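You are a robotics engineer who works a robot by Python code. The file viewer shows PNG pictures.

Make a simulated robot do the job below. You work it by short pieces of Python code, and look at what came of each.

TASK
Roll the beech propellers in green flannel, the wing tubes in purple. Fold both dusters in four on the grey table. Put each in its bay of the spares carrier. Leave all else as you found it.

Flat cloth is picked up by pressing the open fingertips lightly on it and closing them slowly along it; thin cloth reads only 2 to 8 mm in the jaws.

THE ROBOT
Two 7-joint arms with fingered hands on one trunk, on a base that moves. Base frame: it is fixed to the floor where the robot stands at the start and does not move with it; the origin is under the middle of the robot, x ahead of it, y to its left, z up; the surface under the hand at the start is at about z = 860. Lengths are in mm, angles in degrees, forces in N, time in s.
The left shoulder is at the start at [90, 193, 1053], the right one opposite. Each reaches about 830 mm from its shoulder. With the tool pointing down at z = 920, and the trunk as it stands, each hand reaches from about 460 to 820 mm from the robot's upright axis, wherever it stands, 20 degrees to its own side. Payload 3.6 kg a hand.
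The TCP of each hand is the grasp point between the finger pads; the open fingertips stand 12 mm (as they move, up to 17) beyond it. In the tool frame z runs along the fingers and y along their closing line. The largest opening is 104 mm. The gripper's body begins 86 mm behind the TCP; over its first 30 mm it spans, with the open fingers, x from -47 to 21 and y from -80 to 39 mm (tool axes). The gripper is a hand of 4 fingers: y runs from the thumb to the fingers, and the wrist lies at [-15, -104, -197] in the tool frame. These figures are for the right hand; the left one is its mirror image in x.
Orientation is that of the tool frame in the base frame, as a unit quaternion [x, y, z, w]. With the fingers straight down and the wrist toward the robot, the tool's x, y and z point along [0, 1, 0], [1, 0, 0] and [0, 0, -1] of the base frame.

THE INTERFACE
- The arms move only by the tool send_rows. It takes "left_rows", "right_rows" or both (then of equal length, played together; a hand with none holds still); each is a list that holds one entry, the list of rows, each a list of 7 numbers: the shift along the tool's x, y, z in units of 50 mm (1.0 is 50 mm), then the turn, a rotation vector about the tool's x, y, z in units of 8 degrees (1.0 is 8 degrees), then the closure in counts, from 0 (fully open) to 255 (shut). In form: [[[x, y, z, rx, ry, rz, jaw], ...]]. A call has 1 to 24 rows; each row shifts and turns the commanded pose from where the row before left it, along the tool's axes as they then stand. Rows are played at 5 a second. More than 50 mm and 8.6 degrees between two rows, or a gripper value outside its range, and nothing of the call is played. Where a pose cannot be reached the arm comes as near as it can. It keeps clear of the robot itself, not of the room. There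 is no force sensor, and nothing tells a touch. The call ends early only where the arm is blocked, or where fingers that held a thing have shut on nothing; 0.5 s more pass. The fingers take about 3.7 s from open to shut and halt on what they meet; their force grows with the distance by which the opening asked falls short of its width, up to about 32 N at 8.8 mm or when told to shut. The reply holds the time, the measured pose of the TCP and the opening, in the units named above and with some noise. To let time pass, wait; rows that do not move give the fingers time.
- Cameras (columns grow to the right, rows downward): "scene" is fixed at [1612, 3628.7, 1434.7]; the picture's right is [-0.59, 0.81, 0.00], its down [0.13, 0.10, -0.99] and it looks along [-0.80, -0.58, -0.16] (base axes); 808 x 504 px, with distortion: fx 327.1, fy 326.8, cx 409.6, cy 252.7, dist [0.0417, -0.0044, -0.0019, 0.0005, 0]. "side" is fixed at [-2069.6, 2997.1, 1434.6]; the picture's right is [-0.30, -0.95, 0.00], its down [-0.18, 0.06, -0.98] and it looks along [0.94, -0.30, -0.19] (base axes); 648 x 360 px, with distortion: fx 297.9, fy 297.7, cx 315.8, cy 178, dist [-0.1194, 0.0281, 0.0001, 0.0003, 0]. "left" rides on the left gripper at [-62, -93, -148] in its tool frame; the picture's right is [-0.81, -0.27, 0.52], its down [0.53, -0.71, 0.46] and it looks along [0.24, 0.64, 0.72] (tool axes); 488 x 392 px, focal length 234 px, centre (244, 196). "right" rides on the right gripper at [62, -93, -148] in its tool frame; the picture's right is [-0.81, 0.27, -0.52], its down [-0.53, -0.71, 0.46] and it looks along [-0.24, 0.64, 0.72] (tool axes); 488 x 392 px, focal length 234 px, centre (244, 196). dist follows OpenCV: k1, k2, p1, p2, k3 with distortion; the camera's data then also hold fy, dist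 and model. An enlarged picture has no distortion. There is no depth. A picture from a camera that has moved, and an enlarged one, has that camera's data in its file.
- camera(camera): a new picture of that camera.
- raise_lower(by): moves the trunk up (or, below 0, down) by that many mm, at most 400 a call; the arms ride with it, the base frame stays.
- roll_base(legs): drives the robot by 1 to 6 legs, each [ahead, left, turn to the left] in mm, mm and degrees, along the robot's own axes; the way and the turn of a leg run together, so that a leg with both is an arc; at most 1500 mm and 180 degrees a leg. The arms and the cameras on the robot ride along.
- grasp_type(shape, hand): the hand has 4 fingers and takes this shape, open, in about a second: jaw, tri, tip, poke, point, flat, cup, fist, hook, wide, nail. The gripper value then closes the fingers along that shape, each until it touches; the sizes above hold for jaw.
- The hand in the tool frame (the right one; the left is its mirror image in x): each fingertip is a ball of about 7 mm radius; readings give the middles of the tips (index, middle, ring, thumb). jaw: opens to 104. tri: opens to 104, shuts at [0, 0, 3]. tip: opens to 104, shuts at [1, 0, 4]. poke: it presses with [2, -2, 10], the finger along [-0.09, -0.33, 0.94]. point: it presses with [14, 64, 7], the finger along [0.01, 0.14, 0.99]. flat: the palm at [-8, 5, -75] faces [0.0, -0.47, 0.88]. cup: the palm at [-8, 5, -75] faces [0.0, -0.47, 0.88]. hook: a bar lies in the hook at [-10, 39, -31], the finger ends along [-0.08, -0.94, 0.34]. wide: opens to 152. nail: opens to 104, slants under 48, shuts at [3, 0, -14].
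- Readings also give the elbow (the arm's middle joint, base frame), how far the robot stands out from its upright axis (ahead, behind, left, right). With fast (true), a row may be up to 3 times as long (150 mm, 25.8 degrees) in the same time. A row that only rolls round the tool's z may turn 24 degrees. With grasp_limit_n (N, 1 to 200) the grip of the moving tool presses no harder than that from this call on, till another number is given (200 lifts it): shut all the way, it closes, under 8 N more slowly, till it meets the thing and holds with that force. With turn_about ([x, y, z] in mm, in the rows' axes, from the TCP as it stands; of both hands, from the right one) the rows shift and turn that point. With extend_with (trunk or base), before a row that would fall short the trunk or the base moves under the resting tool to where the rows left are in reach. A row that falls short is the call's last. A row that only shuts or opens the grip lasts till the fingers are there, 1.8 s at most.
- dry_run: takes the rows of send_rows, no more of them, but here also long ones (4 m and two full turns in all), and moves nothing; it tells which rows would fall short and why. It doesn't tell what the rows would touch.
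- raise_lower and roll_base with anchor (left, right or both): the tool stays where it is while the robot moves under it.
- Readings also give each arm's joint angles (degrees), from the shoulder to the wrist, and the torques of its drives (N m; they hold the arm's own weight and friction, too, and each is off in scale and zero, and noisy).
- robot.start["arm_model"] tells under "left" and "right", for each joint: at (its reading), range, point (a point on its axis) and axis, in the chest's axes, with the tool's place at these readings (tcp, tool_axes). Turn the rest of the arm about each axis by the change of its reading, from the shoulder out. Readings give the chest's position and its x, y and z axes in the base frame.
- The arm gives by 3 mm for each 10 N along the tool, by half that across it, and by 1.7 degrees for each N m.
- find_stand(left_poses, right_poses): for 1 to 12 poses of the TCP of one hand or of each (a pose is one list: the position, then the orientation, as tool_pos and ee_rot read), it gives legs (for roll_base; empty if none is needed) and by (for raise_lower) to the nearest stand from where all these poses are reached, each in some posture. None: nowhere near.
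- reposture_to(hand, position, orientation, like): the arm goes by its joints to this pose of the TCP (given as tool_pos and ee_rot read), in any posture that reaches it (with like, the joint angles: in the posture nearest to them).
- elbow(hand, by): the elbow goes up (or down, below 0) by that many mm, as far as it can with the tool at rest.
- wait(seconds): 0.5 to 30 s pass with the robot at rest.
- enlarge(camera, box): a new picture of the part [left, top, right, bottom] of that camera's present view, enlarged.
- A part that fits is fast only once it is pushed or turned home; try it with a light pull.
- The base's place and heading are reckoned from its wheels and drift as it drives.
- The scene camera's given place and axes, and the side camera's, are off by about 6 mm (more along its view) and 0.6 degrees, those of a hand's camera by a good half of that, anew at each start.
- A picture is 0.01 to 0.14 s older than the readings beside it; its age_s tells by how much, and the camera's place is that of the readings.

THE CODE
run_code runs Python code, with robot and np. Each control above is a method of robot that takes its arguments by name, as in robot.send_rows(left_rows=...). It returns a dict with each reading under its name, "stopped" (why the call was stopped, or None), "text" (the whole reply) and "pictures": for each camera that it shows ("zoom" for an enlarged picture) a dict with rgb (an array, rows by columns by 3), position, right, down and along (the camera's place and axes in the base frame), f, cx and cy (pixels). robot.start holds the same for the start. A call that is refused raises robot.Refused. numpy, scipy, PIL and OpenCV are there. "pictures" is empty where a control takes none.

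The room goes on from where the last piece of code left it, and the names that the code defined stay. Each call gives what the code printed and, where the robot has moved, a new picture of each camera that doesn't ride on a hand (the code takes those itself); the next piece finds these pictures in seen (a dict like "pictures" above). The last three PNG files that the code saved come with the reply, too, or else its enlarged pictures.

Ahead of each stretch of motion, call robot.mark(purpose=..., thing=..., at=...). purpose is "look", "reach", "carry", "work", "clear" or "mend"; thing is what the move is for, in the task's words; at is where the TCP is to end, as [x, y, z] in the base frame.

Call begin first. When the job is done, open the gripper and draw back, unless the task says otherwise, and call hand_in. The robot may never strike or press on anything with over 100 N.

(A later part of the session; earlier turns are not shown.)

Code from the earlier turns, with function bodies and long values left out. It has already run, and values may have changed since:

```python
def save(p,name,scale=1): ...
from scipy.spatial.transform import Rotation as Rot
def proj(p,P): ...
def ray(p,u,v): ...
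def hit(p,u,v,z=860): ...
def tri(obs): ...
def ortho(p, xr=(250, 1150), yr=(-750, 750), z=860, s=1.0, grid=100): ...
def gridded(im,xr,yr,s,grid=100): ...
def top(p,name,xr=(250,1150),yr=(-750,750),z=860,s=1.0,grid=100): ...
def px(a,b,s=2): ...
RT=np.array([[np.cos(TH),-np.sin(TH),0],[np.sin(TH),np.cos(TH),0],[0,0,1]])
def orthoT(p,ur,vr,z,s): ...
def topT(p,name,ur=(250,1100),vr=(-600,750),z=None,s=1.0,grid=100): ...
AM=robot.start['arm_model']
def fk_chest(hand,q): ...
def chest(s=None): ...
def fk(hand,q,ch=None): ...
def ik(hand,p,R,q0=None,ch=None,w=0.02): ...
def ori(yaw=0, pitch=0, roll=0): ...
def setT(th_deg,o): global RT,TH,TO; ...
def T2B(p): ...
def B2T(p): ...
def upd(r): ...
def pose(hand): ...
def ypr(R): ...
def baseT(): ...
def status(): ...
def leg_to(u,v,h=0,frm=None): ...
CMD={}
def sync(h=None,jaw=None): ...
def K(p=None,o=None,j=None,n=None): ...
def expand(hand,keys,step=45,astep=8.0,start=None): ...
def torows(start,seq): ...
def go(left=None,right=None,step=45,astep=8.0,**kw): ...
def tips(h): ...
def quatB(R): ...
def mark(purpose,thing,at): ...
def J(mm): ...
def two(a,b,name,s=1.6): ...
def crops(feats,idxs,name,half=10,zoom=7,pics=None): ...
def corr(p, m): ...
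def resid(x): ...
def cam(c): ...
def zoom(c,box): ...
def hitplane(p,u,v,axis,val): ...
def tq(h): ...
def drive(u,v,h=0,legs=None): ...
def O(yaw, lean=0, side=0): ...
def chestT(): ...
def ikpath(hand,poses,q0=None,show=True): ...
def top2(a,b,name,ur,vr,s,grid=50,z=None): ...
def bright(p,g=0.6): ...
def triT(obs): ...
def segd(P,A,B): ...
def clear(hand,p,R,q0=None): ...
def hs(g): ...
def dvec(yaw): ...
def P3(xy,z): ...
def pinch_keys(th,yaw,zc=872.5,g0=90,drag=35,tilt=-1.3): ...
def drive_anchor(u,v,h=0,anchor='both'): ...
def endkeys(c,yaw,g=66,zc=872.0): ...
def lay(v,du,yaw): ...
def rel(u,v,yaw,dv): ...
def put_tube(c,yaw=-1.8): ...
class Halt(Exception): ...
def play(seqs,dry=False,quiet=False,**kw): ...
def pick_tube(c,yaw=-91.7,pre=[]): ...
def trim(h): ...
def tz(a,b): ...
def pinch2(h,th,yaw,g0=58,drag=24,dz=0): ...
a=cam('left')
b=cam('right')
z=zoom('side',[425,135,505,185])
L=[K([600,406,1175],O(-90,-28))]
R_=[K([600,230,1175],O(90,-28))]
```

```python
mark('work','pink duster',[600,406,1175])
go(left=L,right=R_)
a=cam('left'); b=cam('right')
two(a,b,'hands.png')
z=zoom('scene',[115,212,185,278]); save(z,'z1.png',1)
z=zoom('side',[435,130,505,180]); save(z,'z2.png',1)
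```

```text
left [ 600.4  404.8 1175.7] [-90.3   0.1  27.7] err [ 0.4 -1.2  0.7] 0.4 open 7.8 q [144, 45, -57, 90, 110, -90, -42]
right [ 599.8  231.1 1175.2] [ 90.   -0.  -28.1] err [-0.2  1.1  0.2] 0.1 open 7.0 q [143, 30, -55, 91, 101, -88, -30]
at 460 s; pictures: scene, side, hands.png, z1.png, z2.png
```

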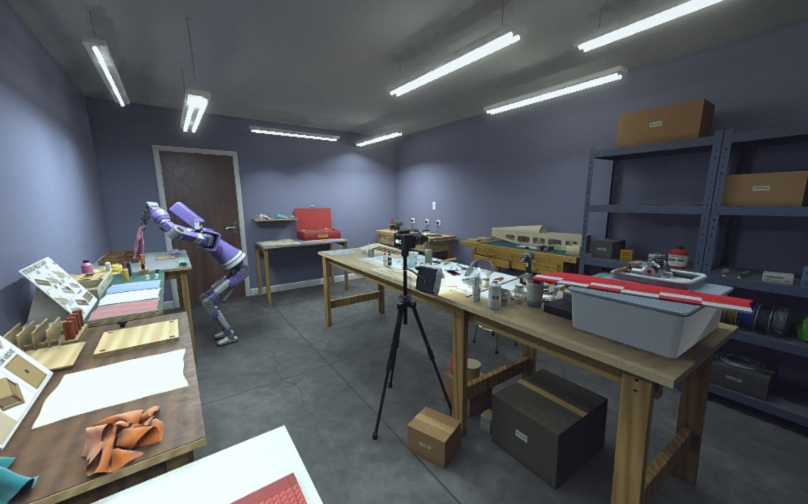

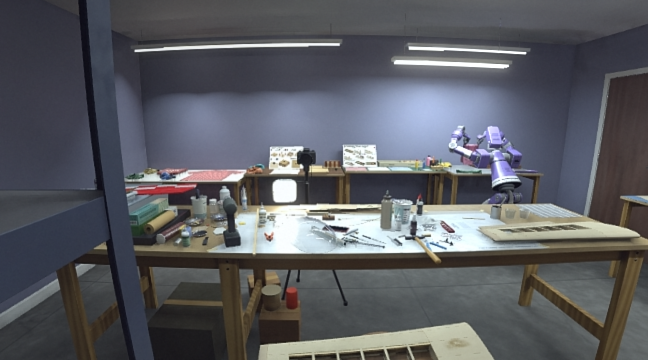

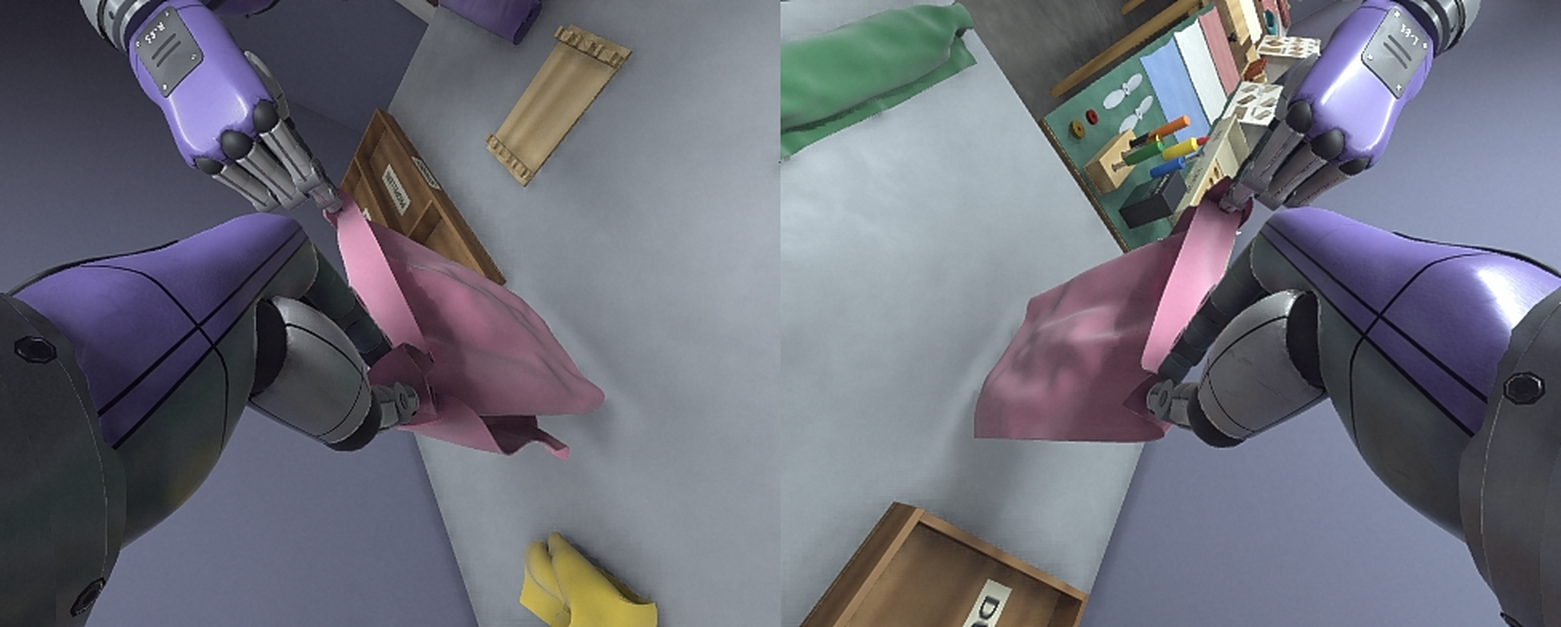

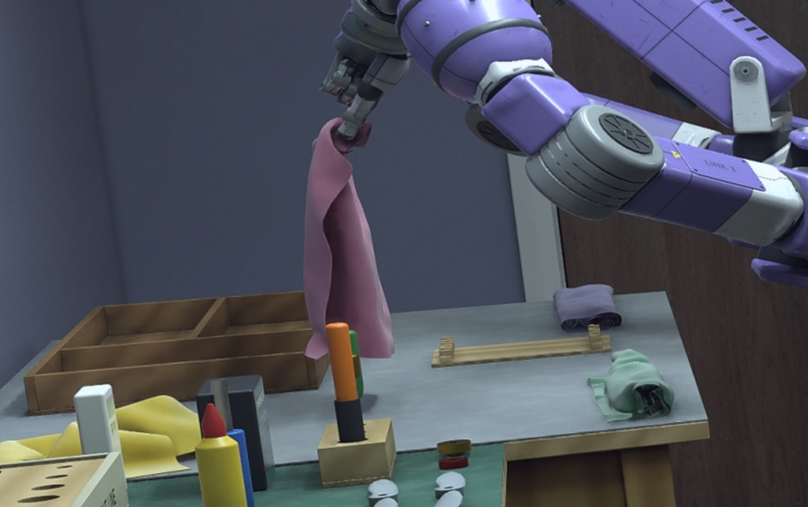

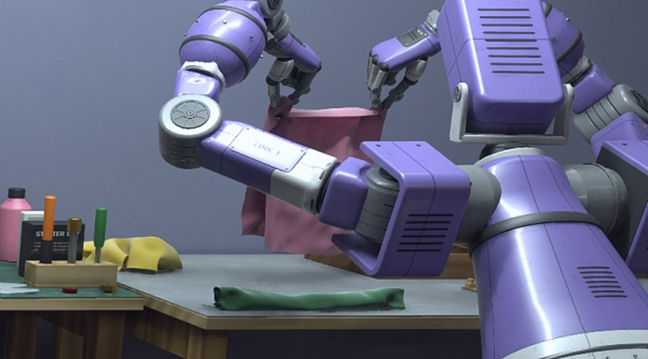

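```python
za=zoom('left',[215,100,400,305]); save(za,'z1.png',2)
zb=zoom('right',[100,100,310,290]); save(zb,'z2.png',2)
zs=zoom('side',[455,138,485,170]); save(zs,'z3.png',1.5)
print(za['rgb'].shape, zb['rgb'].shape, zs['rgb'].shape)
```

```text
(392, 488, 3) (392, 488, 3) (359, 648, 3)
at 464 s; pictures: z1.png, z2.png, z3.png
```

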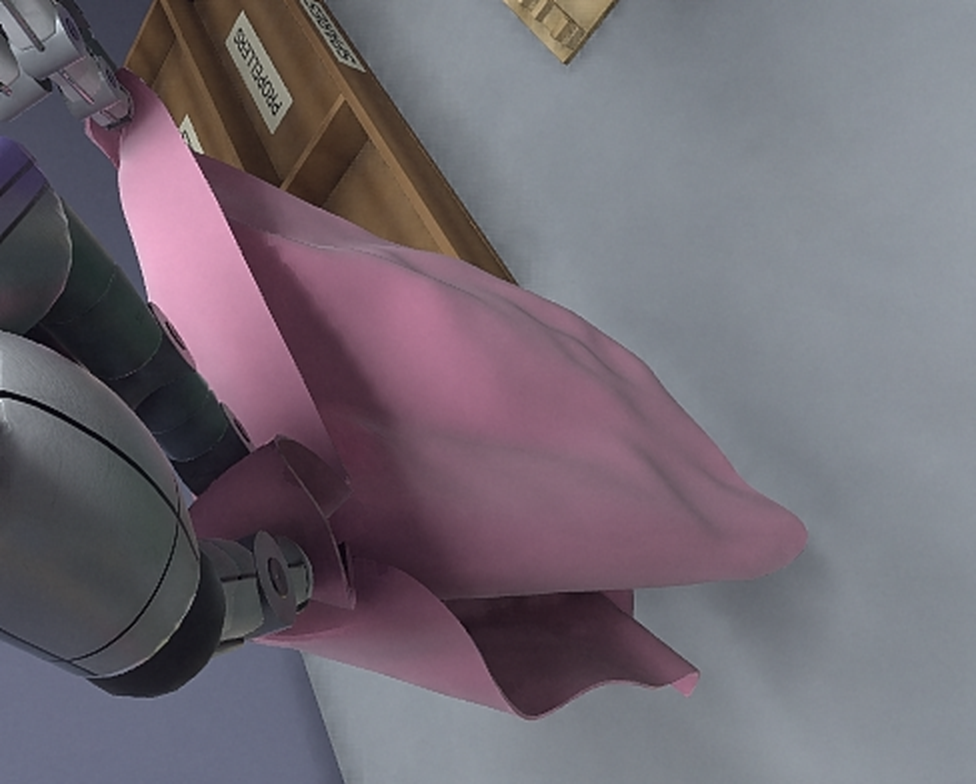

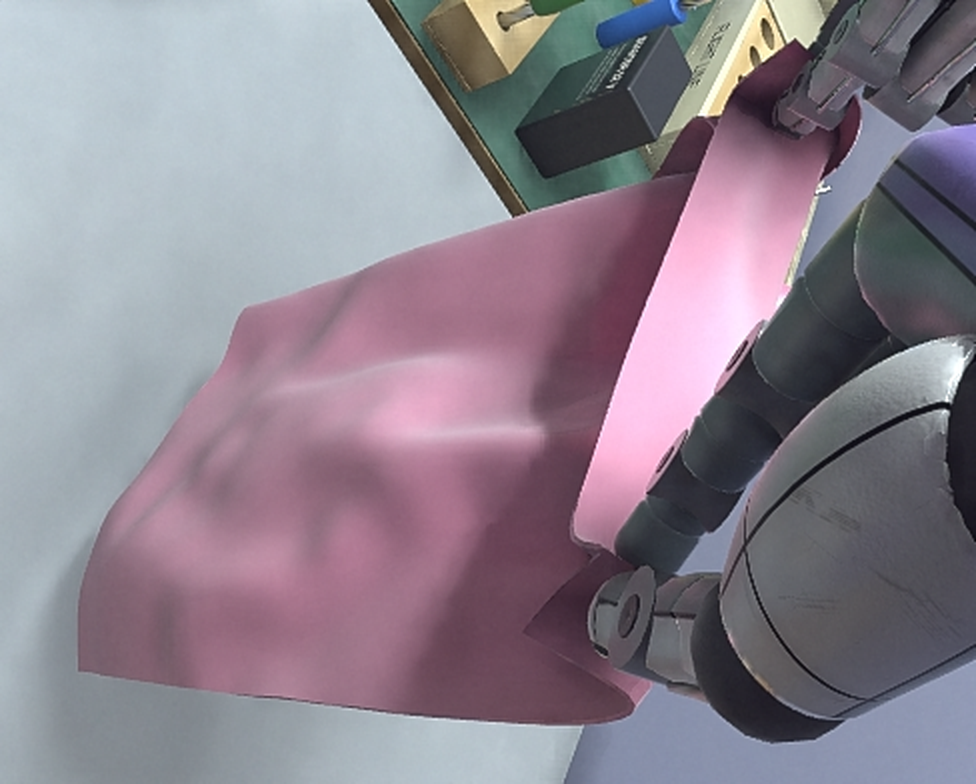

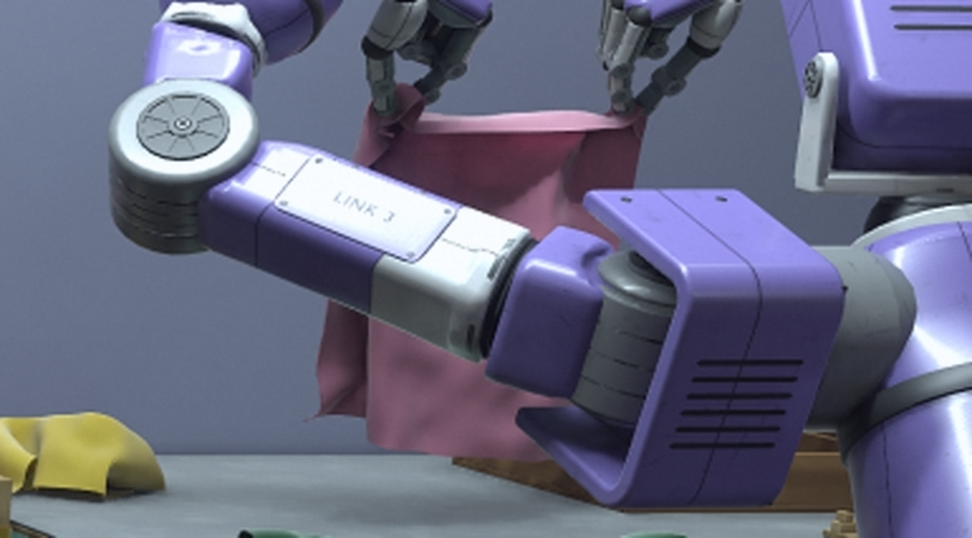

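```python
zc=zoom('scene',[130,222,160,266]); save(zc,'z1.png',1.5)
print(zc['rgb'].shape)
for z in (905,920,935):
    print(z,'L bulge',B2T(hit(za,805/2,535/2,z)).round(), 'hidden',B2T(hit(za,632/2,605/2,z)).round(),'corner',B2T(hit(za,692/2,692/2,z)).round(),
      '| R corner',B2T(hit(zb,79/2,668/2,z)).round(),'bulge',B2T(hit(zb,243/2,310/2,z)).round(),'mid',B2T(hit(zb,105/2,520/2,z)).round())
print(triT([(za,692/2,692/2),(zs,305/1.5,418/1.5)]))
print(triT([(za,805/2,535/2),(zs,372/1.5,442/1.5),(zb,243/2,310/2)]))
```

```text
(507, 808, 3)
905 L bulge [611. 380. 905.] hidden [690. 362. 905.] corner [688. 404. 905.] | R corner [640. 238. 905.] bulge [604. 395. 905.] mid [614. 286. 905.]
920 L bulge [605. 385. 920.] hidden [682. 367. 920.] corner [680. 408. 920.] | R corner [633. 234. 920.] bulge [599. 384. 920.] mid [608. 280. 920.]
935 L bulge [600. 390. 935.] hidden [673. 373. 935.] corner [671. 411. 935.] | R corner [626. 230. 935.] bulge [593. 374. 935.] mid [603. 274. 935.]
(array([672.3, 427.5, 946.2]), array([15.1, 15.1]))
(array([607.2, 398. , 927.7]), array([11.4, 26.8, 17.5]))
at 464 s; pictures: z1.png
```

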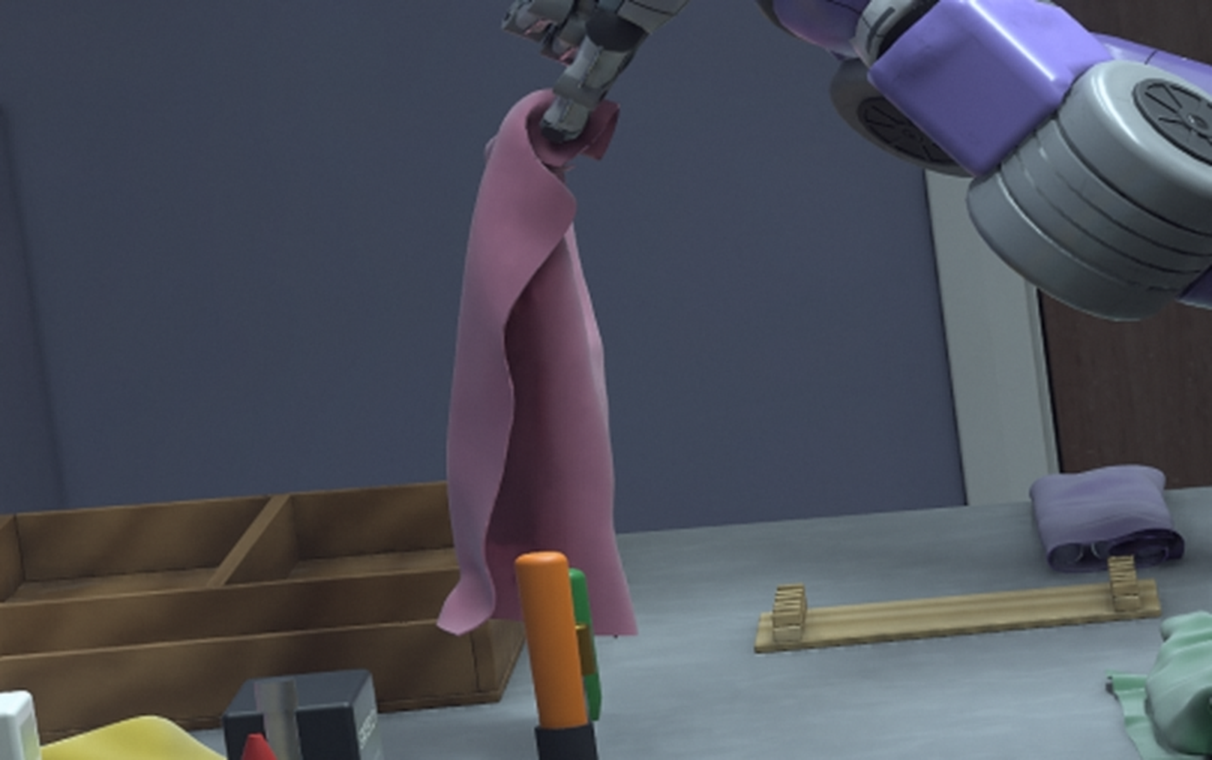

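```python
ch=chestT()
for p,R in [([590,270,1245],O(90,-35)),([590,270,1245],O(60,-35)),([590,270,1245],O(120,-35)),([590,270,1245],O(30,-35))]:
    q,e,er=ik('right',np.array(p,float),R,None,ch); print('R',p,q.round(0),round(e,1),round(er,1))
q0=None
for p,R in [([590,365,1110],O(-90,-20,45)),([590,430,1050],O(-45,-10,55)),([590,420,1010],O(0,0,60)),([590,320,990],O(0,0,60)),([590,320,990],O(0,0,80)),([590,320,990],O(30,0,60)),([590,320,990],O(-30,0,60)),([590,480,1175],O(0,-20,20)),([600,480,880],O(0,0,10))]:
    clear('left',p,R,q0)
print(AM['left']['range'])
```

```text
R [590, 270, 1245] [152.  22. -56.  83.  98. -88. -30.] 0.0 0.0
R [590, 270, 1245] [151.  27. -56.  98.  81. -84.   6.] 0.0 0.0
R [590, 270, 1245] [ 155.   13.  -55.   64.  106. -104.  -62.] 0.0 0.0
R [590, 270, 1245] [150.  23. -55. 106.  61. -95.  40.] 0.0 0.0
[ 590  365 1110] [105.  51. -36.  97. 137. -66. -63.] 0.0 q6pt [ 582.  578. 1177.] q7pt [ 584.  524. 1170.] {'green': (171, 211, 211), 'orange': (235, 279, 279)}
[ 590  430 1050] [103.  79. -60. 110. 162. -35. -44.] 0.0 q6pt [ 520.  640. 1082.] q7pt [ 544.  591. 1080.] {'green': (136, 136, 136), 'orange': (204, 204, 204)}
[ 590  420 1010] [122.  81. -78. 122. 109. -32.  55.] 0.0 q6pt [ 486.  598. 1096.] q7pt [ 519.  560. 1074.] {'green': (184, 174, 170), 'orange': (259, 260, 259)}
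[590 320 990] [ 79.  52. -29. 128.  69. -57.  81.] 0.0 q6pt [ 486.  498. 1076.] q7pt [ 519.  460. 1054.] {'green': (219, 239, 239), 'orange': (298, 339, 338)}
[590 320 990] [ 60.  47. -18. 127.  74. -41.  75.] 0.1 q6pt [ 486.  517. 1009.] q7pt [ 519.  474. 1002.] {'green': (211, 211, 211), 'orange': (310, 316, 316)}
[590 320 990] [107.  57. -55. 126.  77. -66. 115.] 0.0 q6pt [ 492.  471. 1123.] q7pt [ 521.  441. 1086.] {'green': (223, 273, 269), 'orange': (279, 371, 371)}
[590 320 990] [125.  69. -95. 123. 134.  -6.   2.] 0.0 q6pt [ 507.  523. 1032.] q7pt [ 536.  477. 1025.] {'green': (192, 196, 196), 'orange': (276, 302, 302)}
[ 590  480 1175] [141.  67. -55. 114.  85. -81.  54.] 0.0 q6pt [ 430.  562. 1309.] q7pt [ 475.  547. 1281.] {'green': (321, 345, 312), 'orange': (337, 399, 376)}
[600 480 880] [109.  70. -68. 125.  64. -70.  60.] 0.0 q6pt [ 496.  529. 1072.] q7pt [ 529.  521. 1028.] {'green': (205, 186, 176), 'orange': (282, 295, 293)}
[[-66.0, 170.0], [-23.0, 147.0], [-147.0, 147.0], [2.0, 144.0], [-164.0, 164.0], [-115.0, 115.0], [-172.0, 172.0]]
at 464 s; pictures: none, as the robot has not moved
```

```python
mark('mend','pink duster',[585,425,1060])
go(left=[K([590,362,1108],O(-90,-20,45),n=6)],right=[K([590,265,1245],O(90,-35),n=6)])
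go(left=[K([590,360,1104],j=J(34),n=5),K([588,425,1085],O(-60,-12,52),J(56),n=4)])
a=cam('left'); b=cam('right')
two(a,b,'hands.png')
zc=zoom('scene',[122,208,172,268]); save(zc,'z1.png',1.3)
zs=zoom('side',[445,128,495,174]); save(zs,'z2.png',1.5)
```

```text
left [ 590.1  361.5 1107.8] [-108.7  -41.6   27. ] err [ 0.1 -0.5 -0.2] 0.2 open 7.5 q [108, 54, -42, 97, 141, -63, -65]
right [ 589.7  265.4 1244.9] [ 89.9   0.  -34.9] err [-0.3  0.4 -0.1] 0.2 open 7.0 q [153, 23, -56, 83, 98, -88, -30]
left [ 587.8  424.2 1085. ] [-56.7 -50.5 -19.2] err [-0.2 -0.8  0. ] 0.3 open 53.6 q [89, 67, -32, 104, 146, -50, -41]
at 470 s; pictures: scene, side, hands.png, z1.png, z2.png
```

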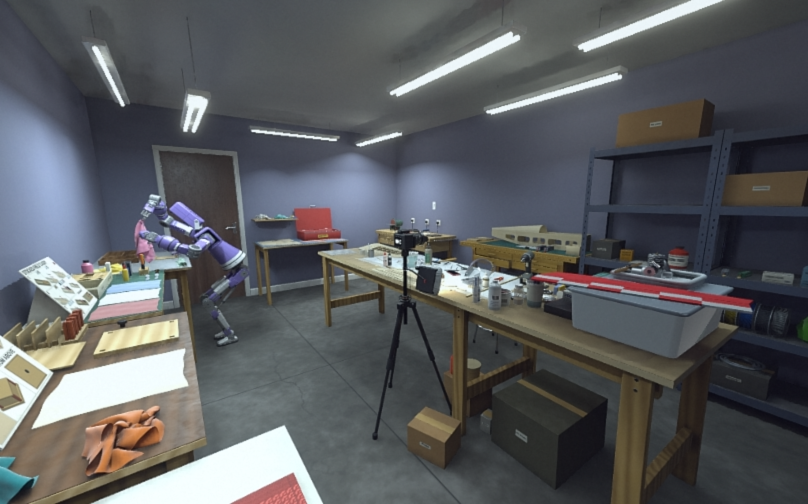

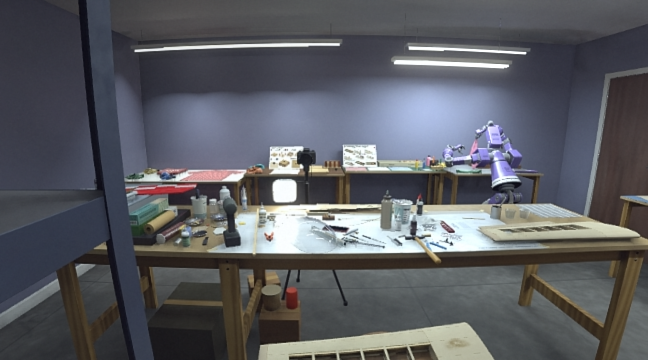

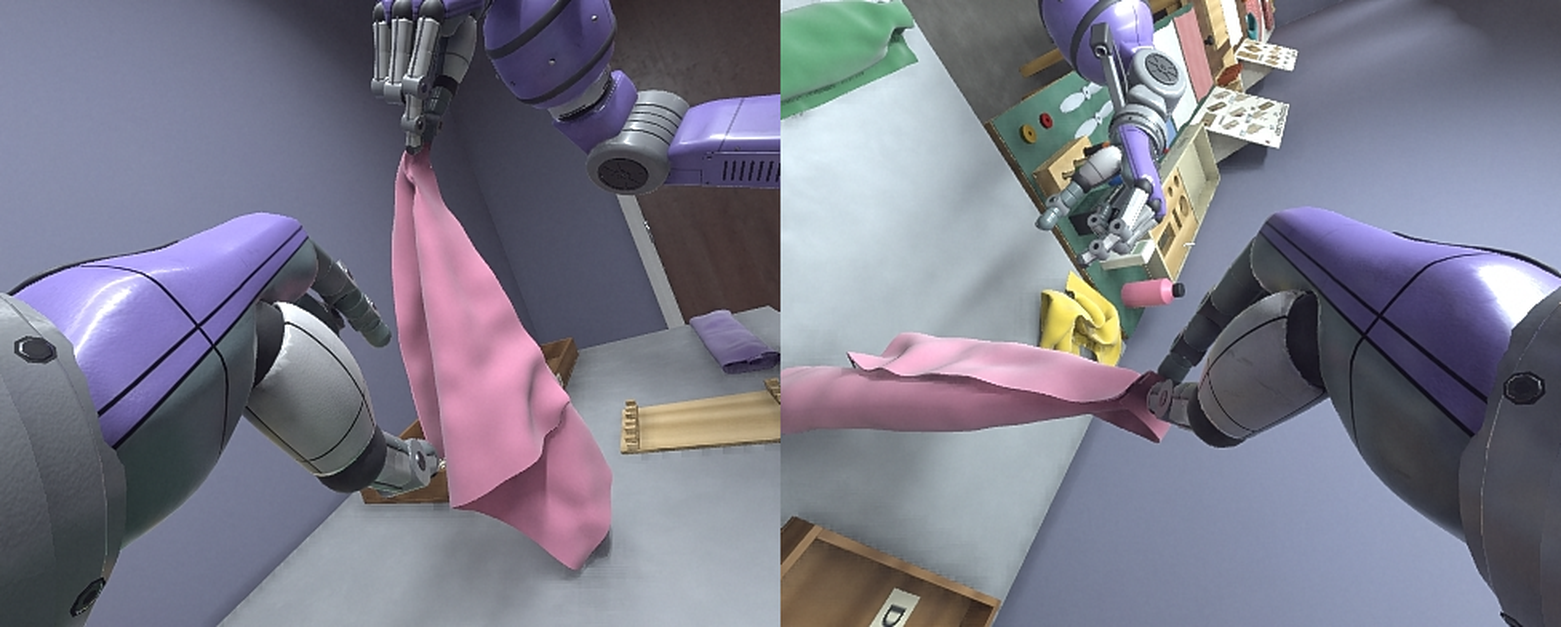

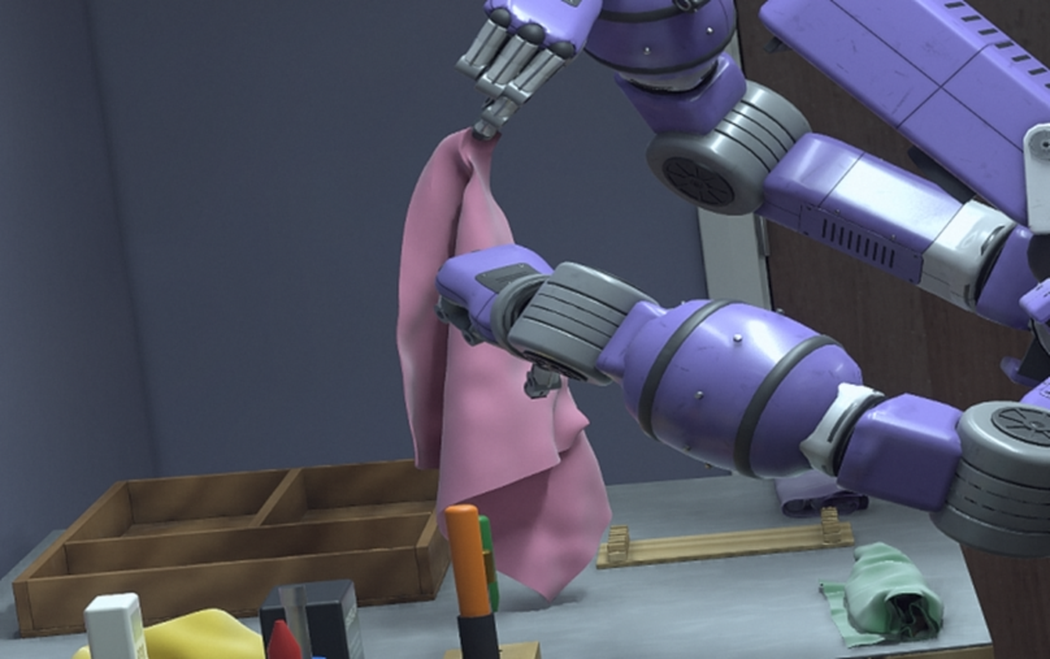

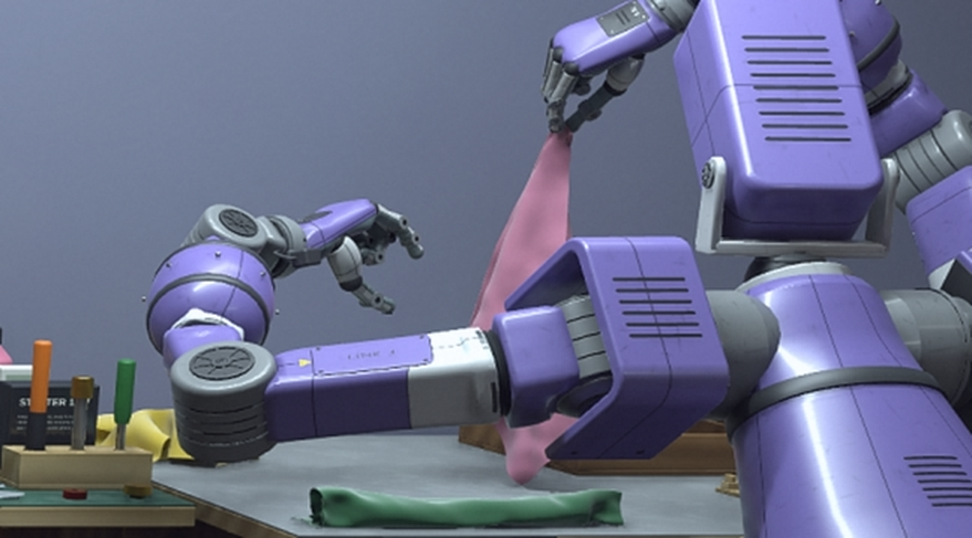

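```python
za=zoom('left',[265,215,395,365]); save(za,'z1.png',2)
zb=zoom('right',[0,185,130,289]); save(zb,'z2.png',2)
zc=zoom('scene',[138,238,158,264]); save(zc,'z3.png',1.3)
```

```text
at 471 s; pictures: z1.png, z2.png, z3.png
```

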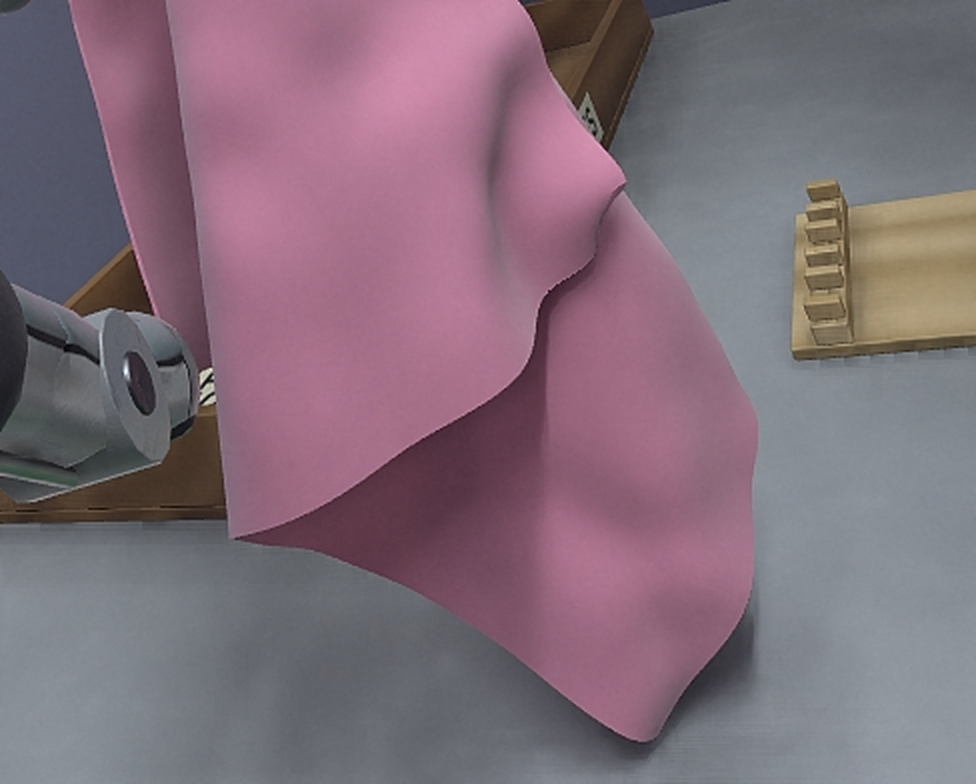

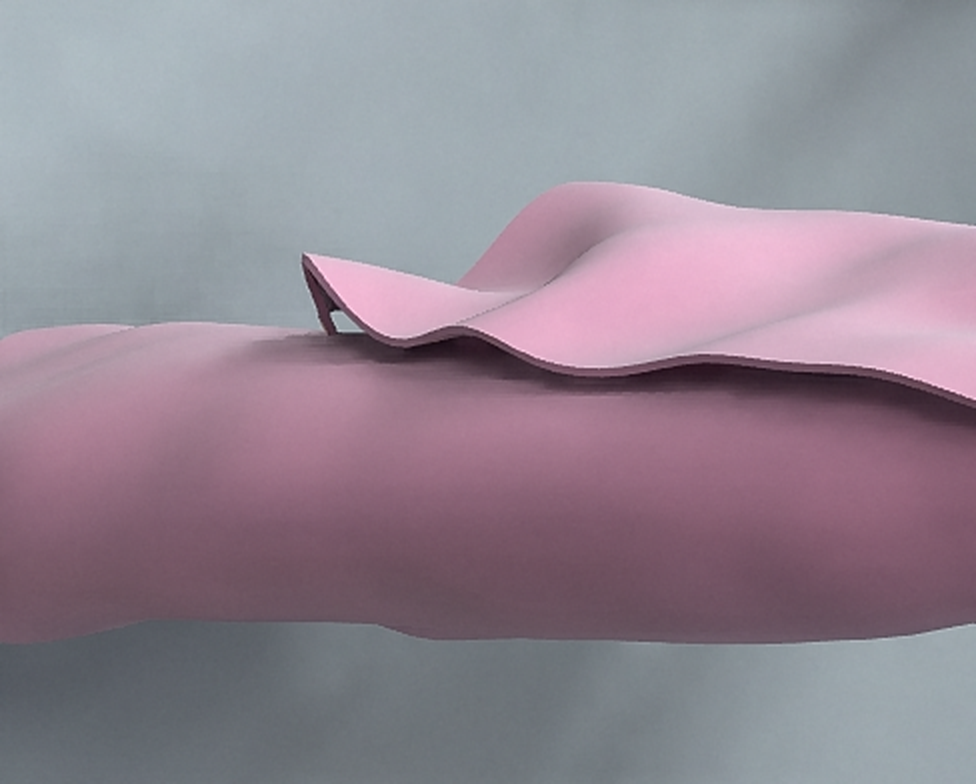

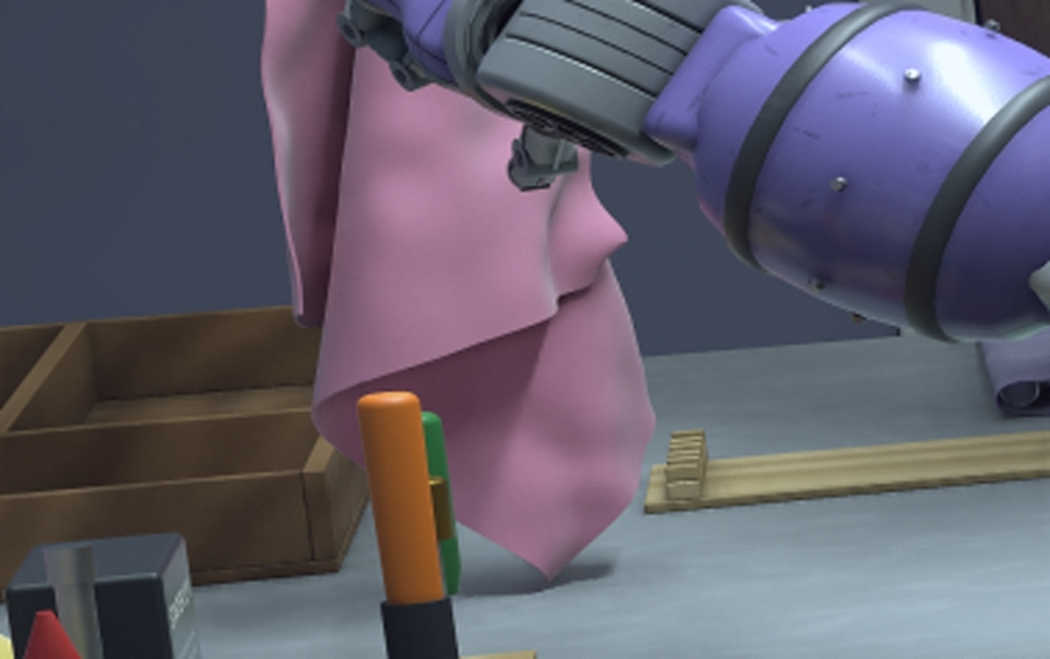

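```python
print('A',triT([(za,625/2,182/2),(zb,305/2,256/2)]))
print('A+scene',triT([(za,625/2,182/2),(zb,305/2,256/2),(zc,627/1.3,238/1.3)]))
print('D',B2T(hit(za,645/2,742/2,866)).round())
def ray(p,x,y):
    d=np.array(p['along'])+np.array(p['right'])*(x-p['cx'])/p['f']+np.array(p['down'])*(y-p['cy'])/p['f']
    return B2T(np.array(p['position'])), RT.T@d/np.linalg.norm(d)
def proj(p,X):
    o,_=ray(p,0,0); d=RT@(np.array(X,float)-o)
    return np.array([p['cx']+p['f']*d@p['right']/(d@p['along']),p['cy']+p['f']*d@p['down']/(d@p['along'])])
def epi(p,x,y,q,ts):
    o,d=ray(p,x,y)
    for t in ts: print(t,(o+t*d).round(),(proj(q,o+t*d)*2).round())
for pt in [(560,372),(400,345),(700,358)]:
    print(pt); epi(zb,pt[0]/2,pt[1]/2,za,[280,310,340,370,400])
Rr=O(90,-35)
for th in (45,60,75,90):
    for R in (Rot.from_euler('z',-th,degrees=True).as_matrix()@Rr, O(90-th,-30,10)):
        q,e,er=ik('right',np.array([590,265,1245.]),R,None,chestT()); print(th,q.round(0),round(e,1),round(er,1))
```

```text
A (array([ 550.3,  263.4, 1004.2]), array([0.4, 0.4]))
A+scene (array([ 544.3,  264. , 1004.6]), array([ 6.1,  5.4, 11.3]))
D [594. 273. 866.]
(560, 372)
280 [ 558.  248. 1080.] [ 491. -114.]
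310 [ 569.  256. 1054.] [480.   4.]
340 [ 580.  264. 1027.] [470. 122.]
370 [ 591.  272. 1000.] [459. 241.]
400 [603. 280. 974.] [448. 361.]
(400, 345)
280 [ 544.  242. 1073.] [ 559. -110.]
310 [ 554.  250. 1046.] [556.   9.]
340 [ 564.  257. 1018.] [553. 129.]
370 [573. 264. 991.] [550. 250.]
400 [583. 272. 964.] [547. 372.]
(700, 358)
280 [ 568.  257. 1087.] [ 436. -122.]
310 [ 580.  266. 1062.] [420.  -4.]
340 [ 592.  275. 1036.] [403. 115.]
370 [ 604.  284. 1010.] [386. 234.]
400 [616. 293. 984.] [368. 355.]
45 [ 164.   14.  -69.   82.   80. -101.   11.] 0.0 0.0
45 [158.  22. -62.  95.  76. -94.  22.] 0.0 0.0
60 [ 167.    8.  -74.   76.   77. -108.   21.] 0.0 0.0
60 [ 158.   20.  -63.   98.   67. -100.   37.] 0.0 0.0
75 [ 168.    3.  -77.   69.   74. -113.   28.] 7.3 2.3
75 [ 158.   17.  -63.   99.   60. -108.   52.] 0.0 0.0
90 [ 168.    0.  -82.   63.   74. -113.   35.] 29.0 8.3
90 [ 161.   14.  -68.   98.   58. -113.   66.] 0.0 0.0
at 471 s; pictures: none, as the robot has not moved
```

```python
RL=ori(25,0,-62)
pre=np.array([568,299,1004.])-75*RL[:,2]
clear('left',pre,RL); clear('left',[572,292,1004],RL)
L=[K(pre,RL,J(40),n=10)]; R_=[K([590,265,1248],O(30,-30,10),n=10)]
print(go(left=L,right=R_,dry=True)['text'][:200])
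```

```text
[ 540.  359. 1039.] [ 32. 145.   5. 142. 162.  17.  48.] 22.0 q6pt [ 408.  501. 1137.] q7pt [ 450.  475. 1113.] {'green': (310, 290, 267), 'orange': (391, 383, 373)}
[ 572  292 1004] [ 166.   49. -145.  142.  162.   49.   21.] 20.9 q6pt [ 423.  449. 1019.] q7pt [ 468.  419. 1009.] {'green': (274, 302, 296), 'orange': (333, 406, 405)}
left hand would fall short: row 9, 10, 11 (row 9: joint 4 at its end (1 is at the shoulder); short by 9.0 mm and 8.0 degrees; the last pose is in reach with the trunk moved by -150.0 mm; with extend_with the robot looks for a place from which the rows are in reach)
right hand would fall short: row 6, 7, 8, 9, 10 (row 6: the arm would meet the robot's body; short by 0.0 mm and 6.0 degrees; the last pose is in reach with the trunk moved by -50.0 mm; with extend_with the robot looks for a place from which the rows are in reach)
left fingertips at the last pose, as now bent (base frame): [[657.0, 180.0, 1037.0], [614.0, 224.0, 1053.0], [608.0, 238.0, 1043.0], [589.0, 172.0, 1038.0]]
right fingertips at the last pose, as now bent (base frame): [[651.0, 77.0, 1247.0], [618.0, 87.0, 1300.0], [614.0, 73.0, 1312.0], [637.0, 74.0, 1243.0]]
left hand would fall short: row 9, 10, 11 (row 9: joint 4 at its end (1 is at the shoulder); short by 9.0 mm and 8.0 degrees; the last pose is in reach with the trunk moved by -150.0 mm; with extend_w
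at 471 s; pictures: scene, side
```

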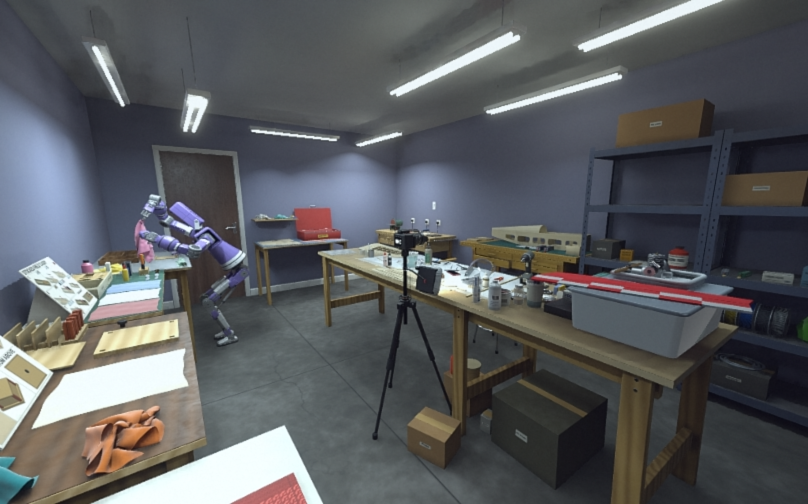

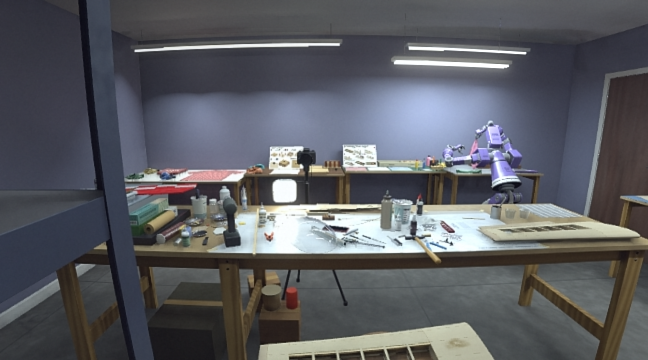

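```python
Bp=np.array([680,265,1250.])
Ap=Bp+np.array([-22,34,-241])
RL=ori(22,0,-62)
pre=Ap-75*RL[:,2]
clear('left',pre,RL); clear('left',Ap+12*RL[:,2],RL)
L=[K(pre,RL,J(40),n=11)]; R_=[K(Bp,O(32,-33,5),n=11)]
r=go(left=L,right=R_,dry=True)
```

```text
[ 633.  360. 1044.] [ 168.   62. -141.  127.  162.   23.   17.] 25.1 q6pt [ 489.  516. 1052.] q7pt [ 533.  485. 1044.] {'green': (216, 216, 214), 'orange': (300, 318, 318)}
[ 662.  289. 1003.] [ 168.   40. -145.  122.  162.   29.   32.] 10.4 q6pt [ 518.  449. 1048.] q7pt [ 561.  418. 1034.] {'green': (245, 258, 258), 'orange': (330, 368, 368)}
every row is in reach
left fingertips at the last pose, as now bent (base frame): [[746.0, 151.0, 1042.0], [705.0, 198.0, 1058.0], [700.0, 212.0, 1048.0], [677.0, 147.0, 1043.0]]
right fingertips at the last pose, as now bent (base frame): [[736.0, 51.0, 1250.0], [699.0, 55.0, 1301.0], [696.0, 41.0, 1312.0], [723.0, 47.0, 1244.0]]
at 471 s; pictures: scene, side
```

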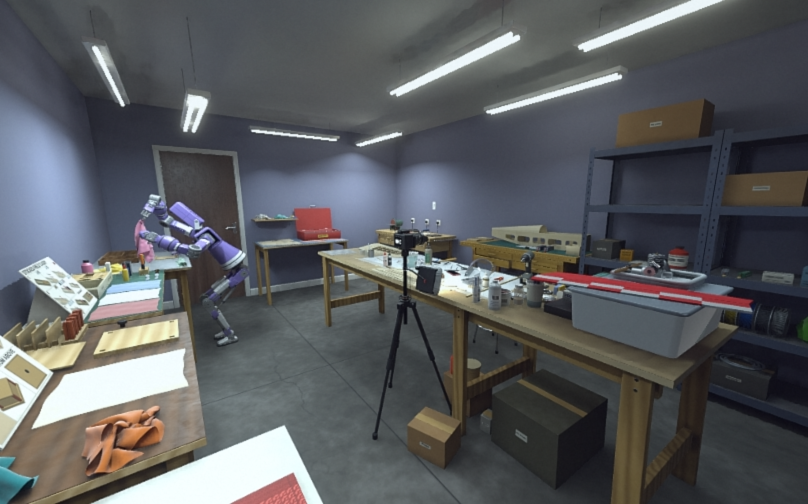

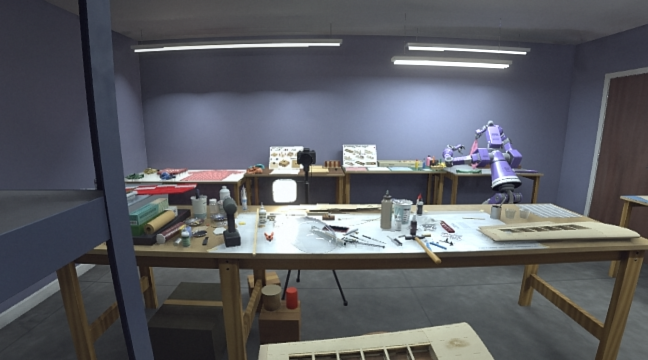

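```python
def simpath(h,keys,every=1):
    q=None; ch=chestT()
    for i,(p,R,j) in enumerate(expand(h,keys)):
        q,e,er=ik(h,p,R,q,ch)
        if i%every==0: print(i,p.round(),q.round(0),round(e,1),round(er,1))
    return q
for roll in (-62,-50):
    RL=ori(22,0,roll); pre=Ap-75*RL[:,2]
    simpath('left',[K(pre,RL,J(40),n=11),K(Ap+12*RL[:,2],n=2)],2)
```

```text
0 [ 592.  419. 1081.] [ 89.  70. -34. 108. 145. -43. -35.] 0.0 0.0
2 [ 600.  407. 1074.] [ 92.  74. -42. 115. 137. -29. -16.] 0.0 0.0
4 [ 609.  396. 1066.] [103.  77. -56. 121. 110. -19.  24.] 0.0 0.0
6 [ 617.  384. 1059.] [102.  74. -54. 127.  71. -26.  74.] 0.0 0.0
8 [ 625.  372. 1052.] [102.  69. -51. 130.  57. -42. 100.] 0.0 0.0
10 [ 633.  360. 1044.] [105.  62. -51. 131.  53. -58. 116.] 0.0 0.0
12 [ 662.  289. 1003.] [102.  47. -57. 126.  37. -63. 121.] 0.0 0.0
0 [ 592.  418. 1082.] [ 90.  70. -35. 108. 143. -42. -33.] 0.0 0.0
2 [ 601.  405. 1077.] [ 97.  74. -45. 116. 129. -30.  -7.] 0.0 0.0
4 [ 610.  392. 1072.] [106.  75. -54. 122.  96. -27.  37.] 0.0 0.0
6 [ 619.  379. 1067.] [108.  70. -53. 126.  71. -40.  73.] 0.0 0.0
8 [ 628.  365. 1062.] [113.  63. -54. 127.  63. -57.  94.] 0.0 0.0
10 [ 636.  352. 1057.] [118.  55. -56. 125.  61. -73. 109.] 0.0 0.0
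12 [ 661.  290. 1001.] [113.  44. -63. 122.  46. -72. 115.] 0.0 0.0
at 471 s; pictures: none, as the robot has not moved
```

```python
RL=ori(22,0,-56); pre=Ap-75*RL[:,2]
mark('reach','pink duster',Ap)
go(left=[K(pre,RL,J(40),n=12)],right=[K(Bp,O(32,-33,5),n=12)])
a=cam('left'); b=cam('right')
two(a,b,'hands.png')
zc=zoom('scene',[115,208,165,268]); save(zc,'z1.png',1.3)
```

```text
left [ 634.5  356.3 1051.1] [ 22.1  -0.  -56.2] err [-0.2 -0.4  0.2] 0.2 open 39.7 q [118, 61, -61, 128, 58, -62, 115]
right [ 680.6  265.4 1250.1] [ 35.5 -25.2 -23. ] err [0.6 0.4 0.1] 0.3 open 7.0 q [155, 20, -68, 85, 64, -82, 27]
at 475 s; pictures: scene, side, hands.png, z1.png
```

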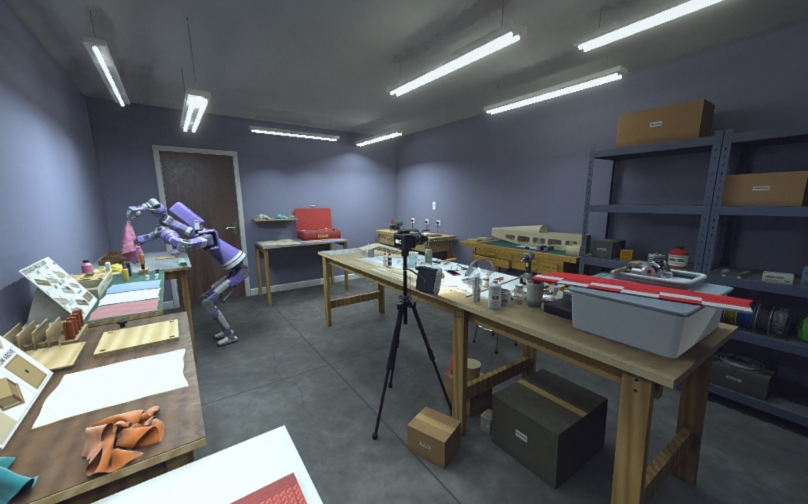

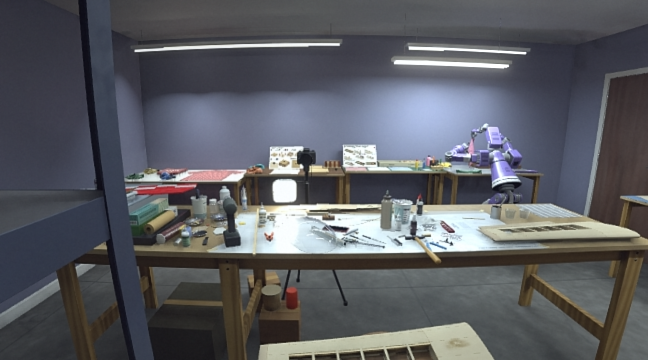

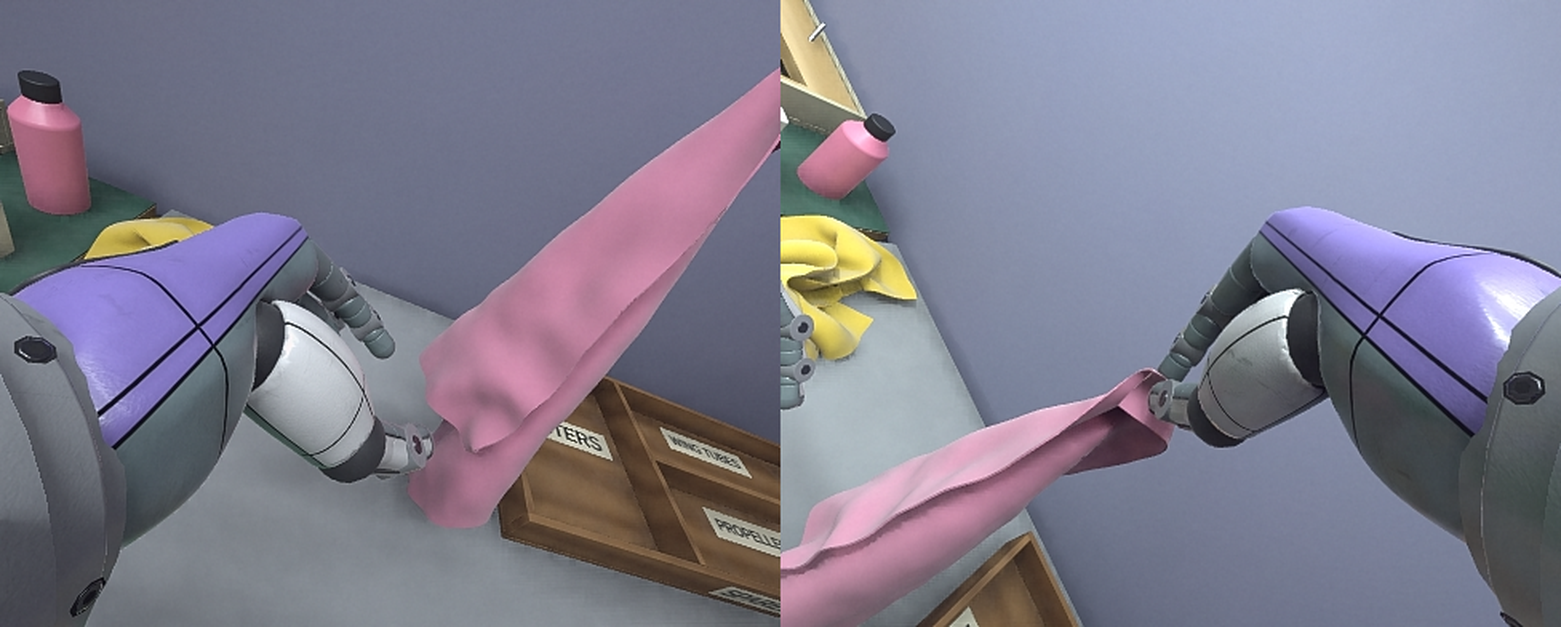

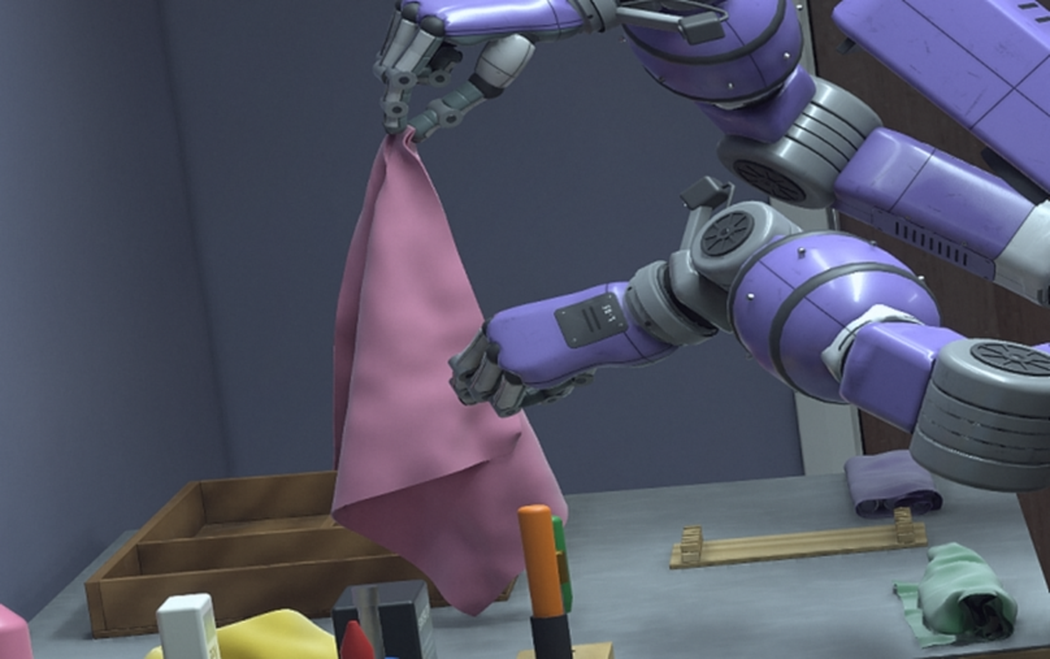

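```python
za=zoom('left',[240,195,380,310]); save(za,'z1.png',2)
zb=zoom('right',[0,280,125,380]); save(zb,'z2.png',2)
zc=zoom('scene',[121,236,145,262]); save(zc,'z3.png',1.3)
print(tips('left'))
for t in tips('left'): print(proj(zc,t)*1.3, proj(za,t)*2)
```

```text
[[ 660.2772886   363.58766966 1049.38416823]
 [ 615.57280569  396.02997041 1069.58754246]
 [ 605.76825413  409.28060877 1061.3850214 ]
 [ 610.42229933  343.36612096 1049.14124096]]
[508.04331131 220.63118508] [  7.21652475 137.01083677]
[639.94286631 170.53966166] [-278.26548584  218.88425502]
[672.38836051 192.44996667] [-470.03046213  311.23060946]
[668.83984385 205.62811434] [148.0513536  534.51247226]
at 478 s; pictures: z1.png, z2.png, z3.png
```

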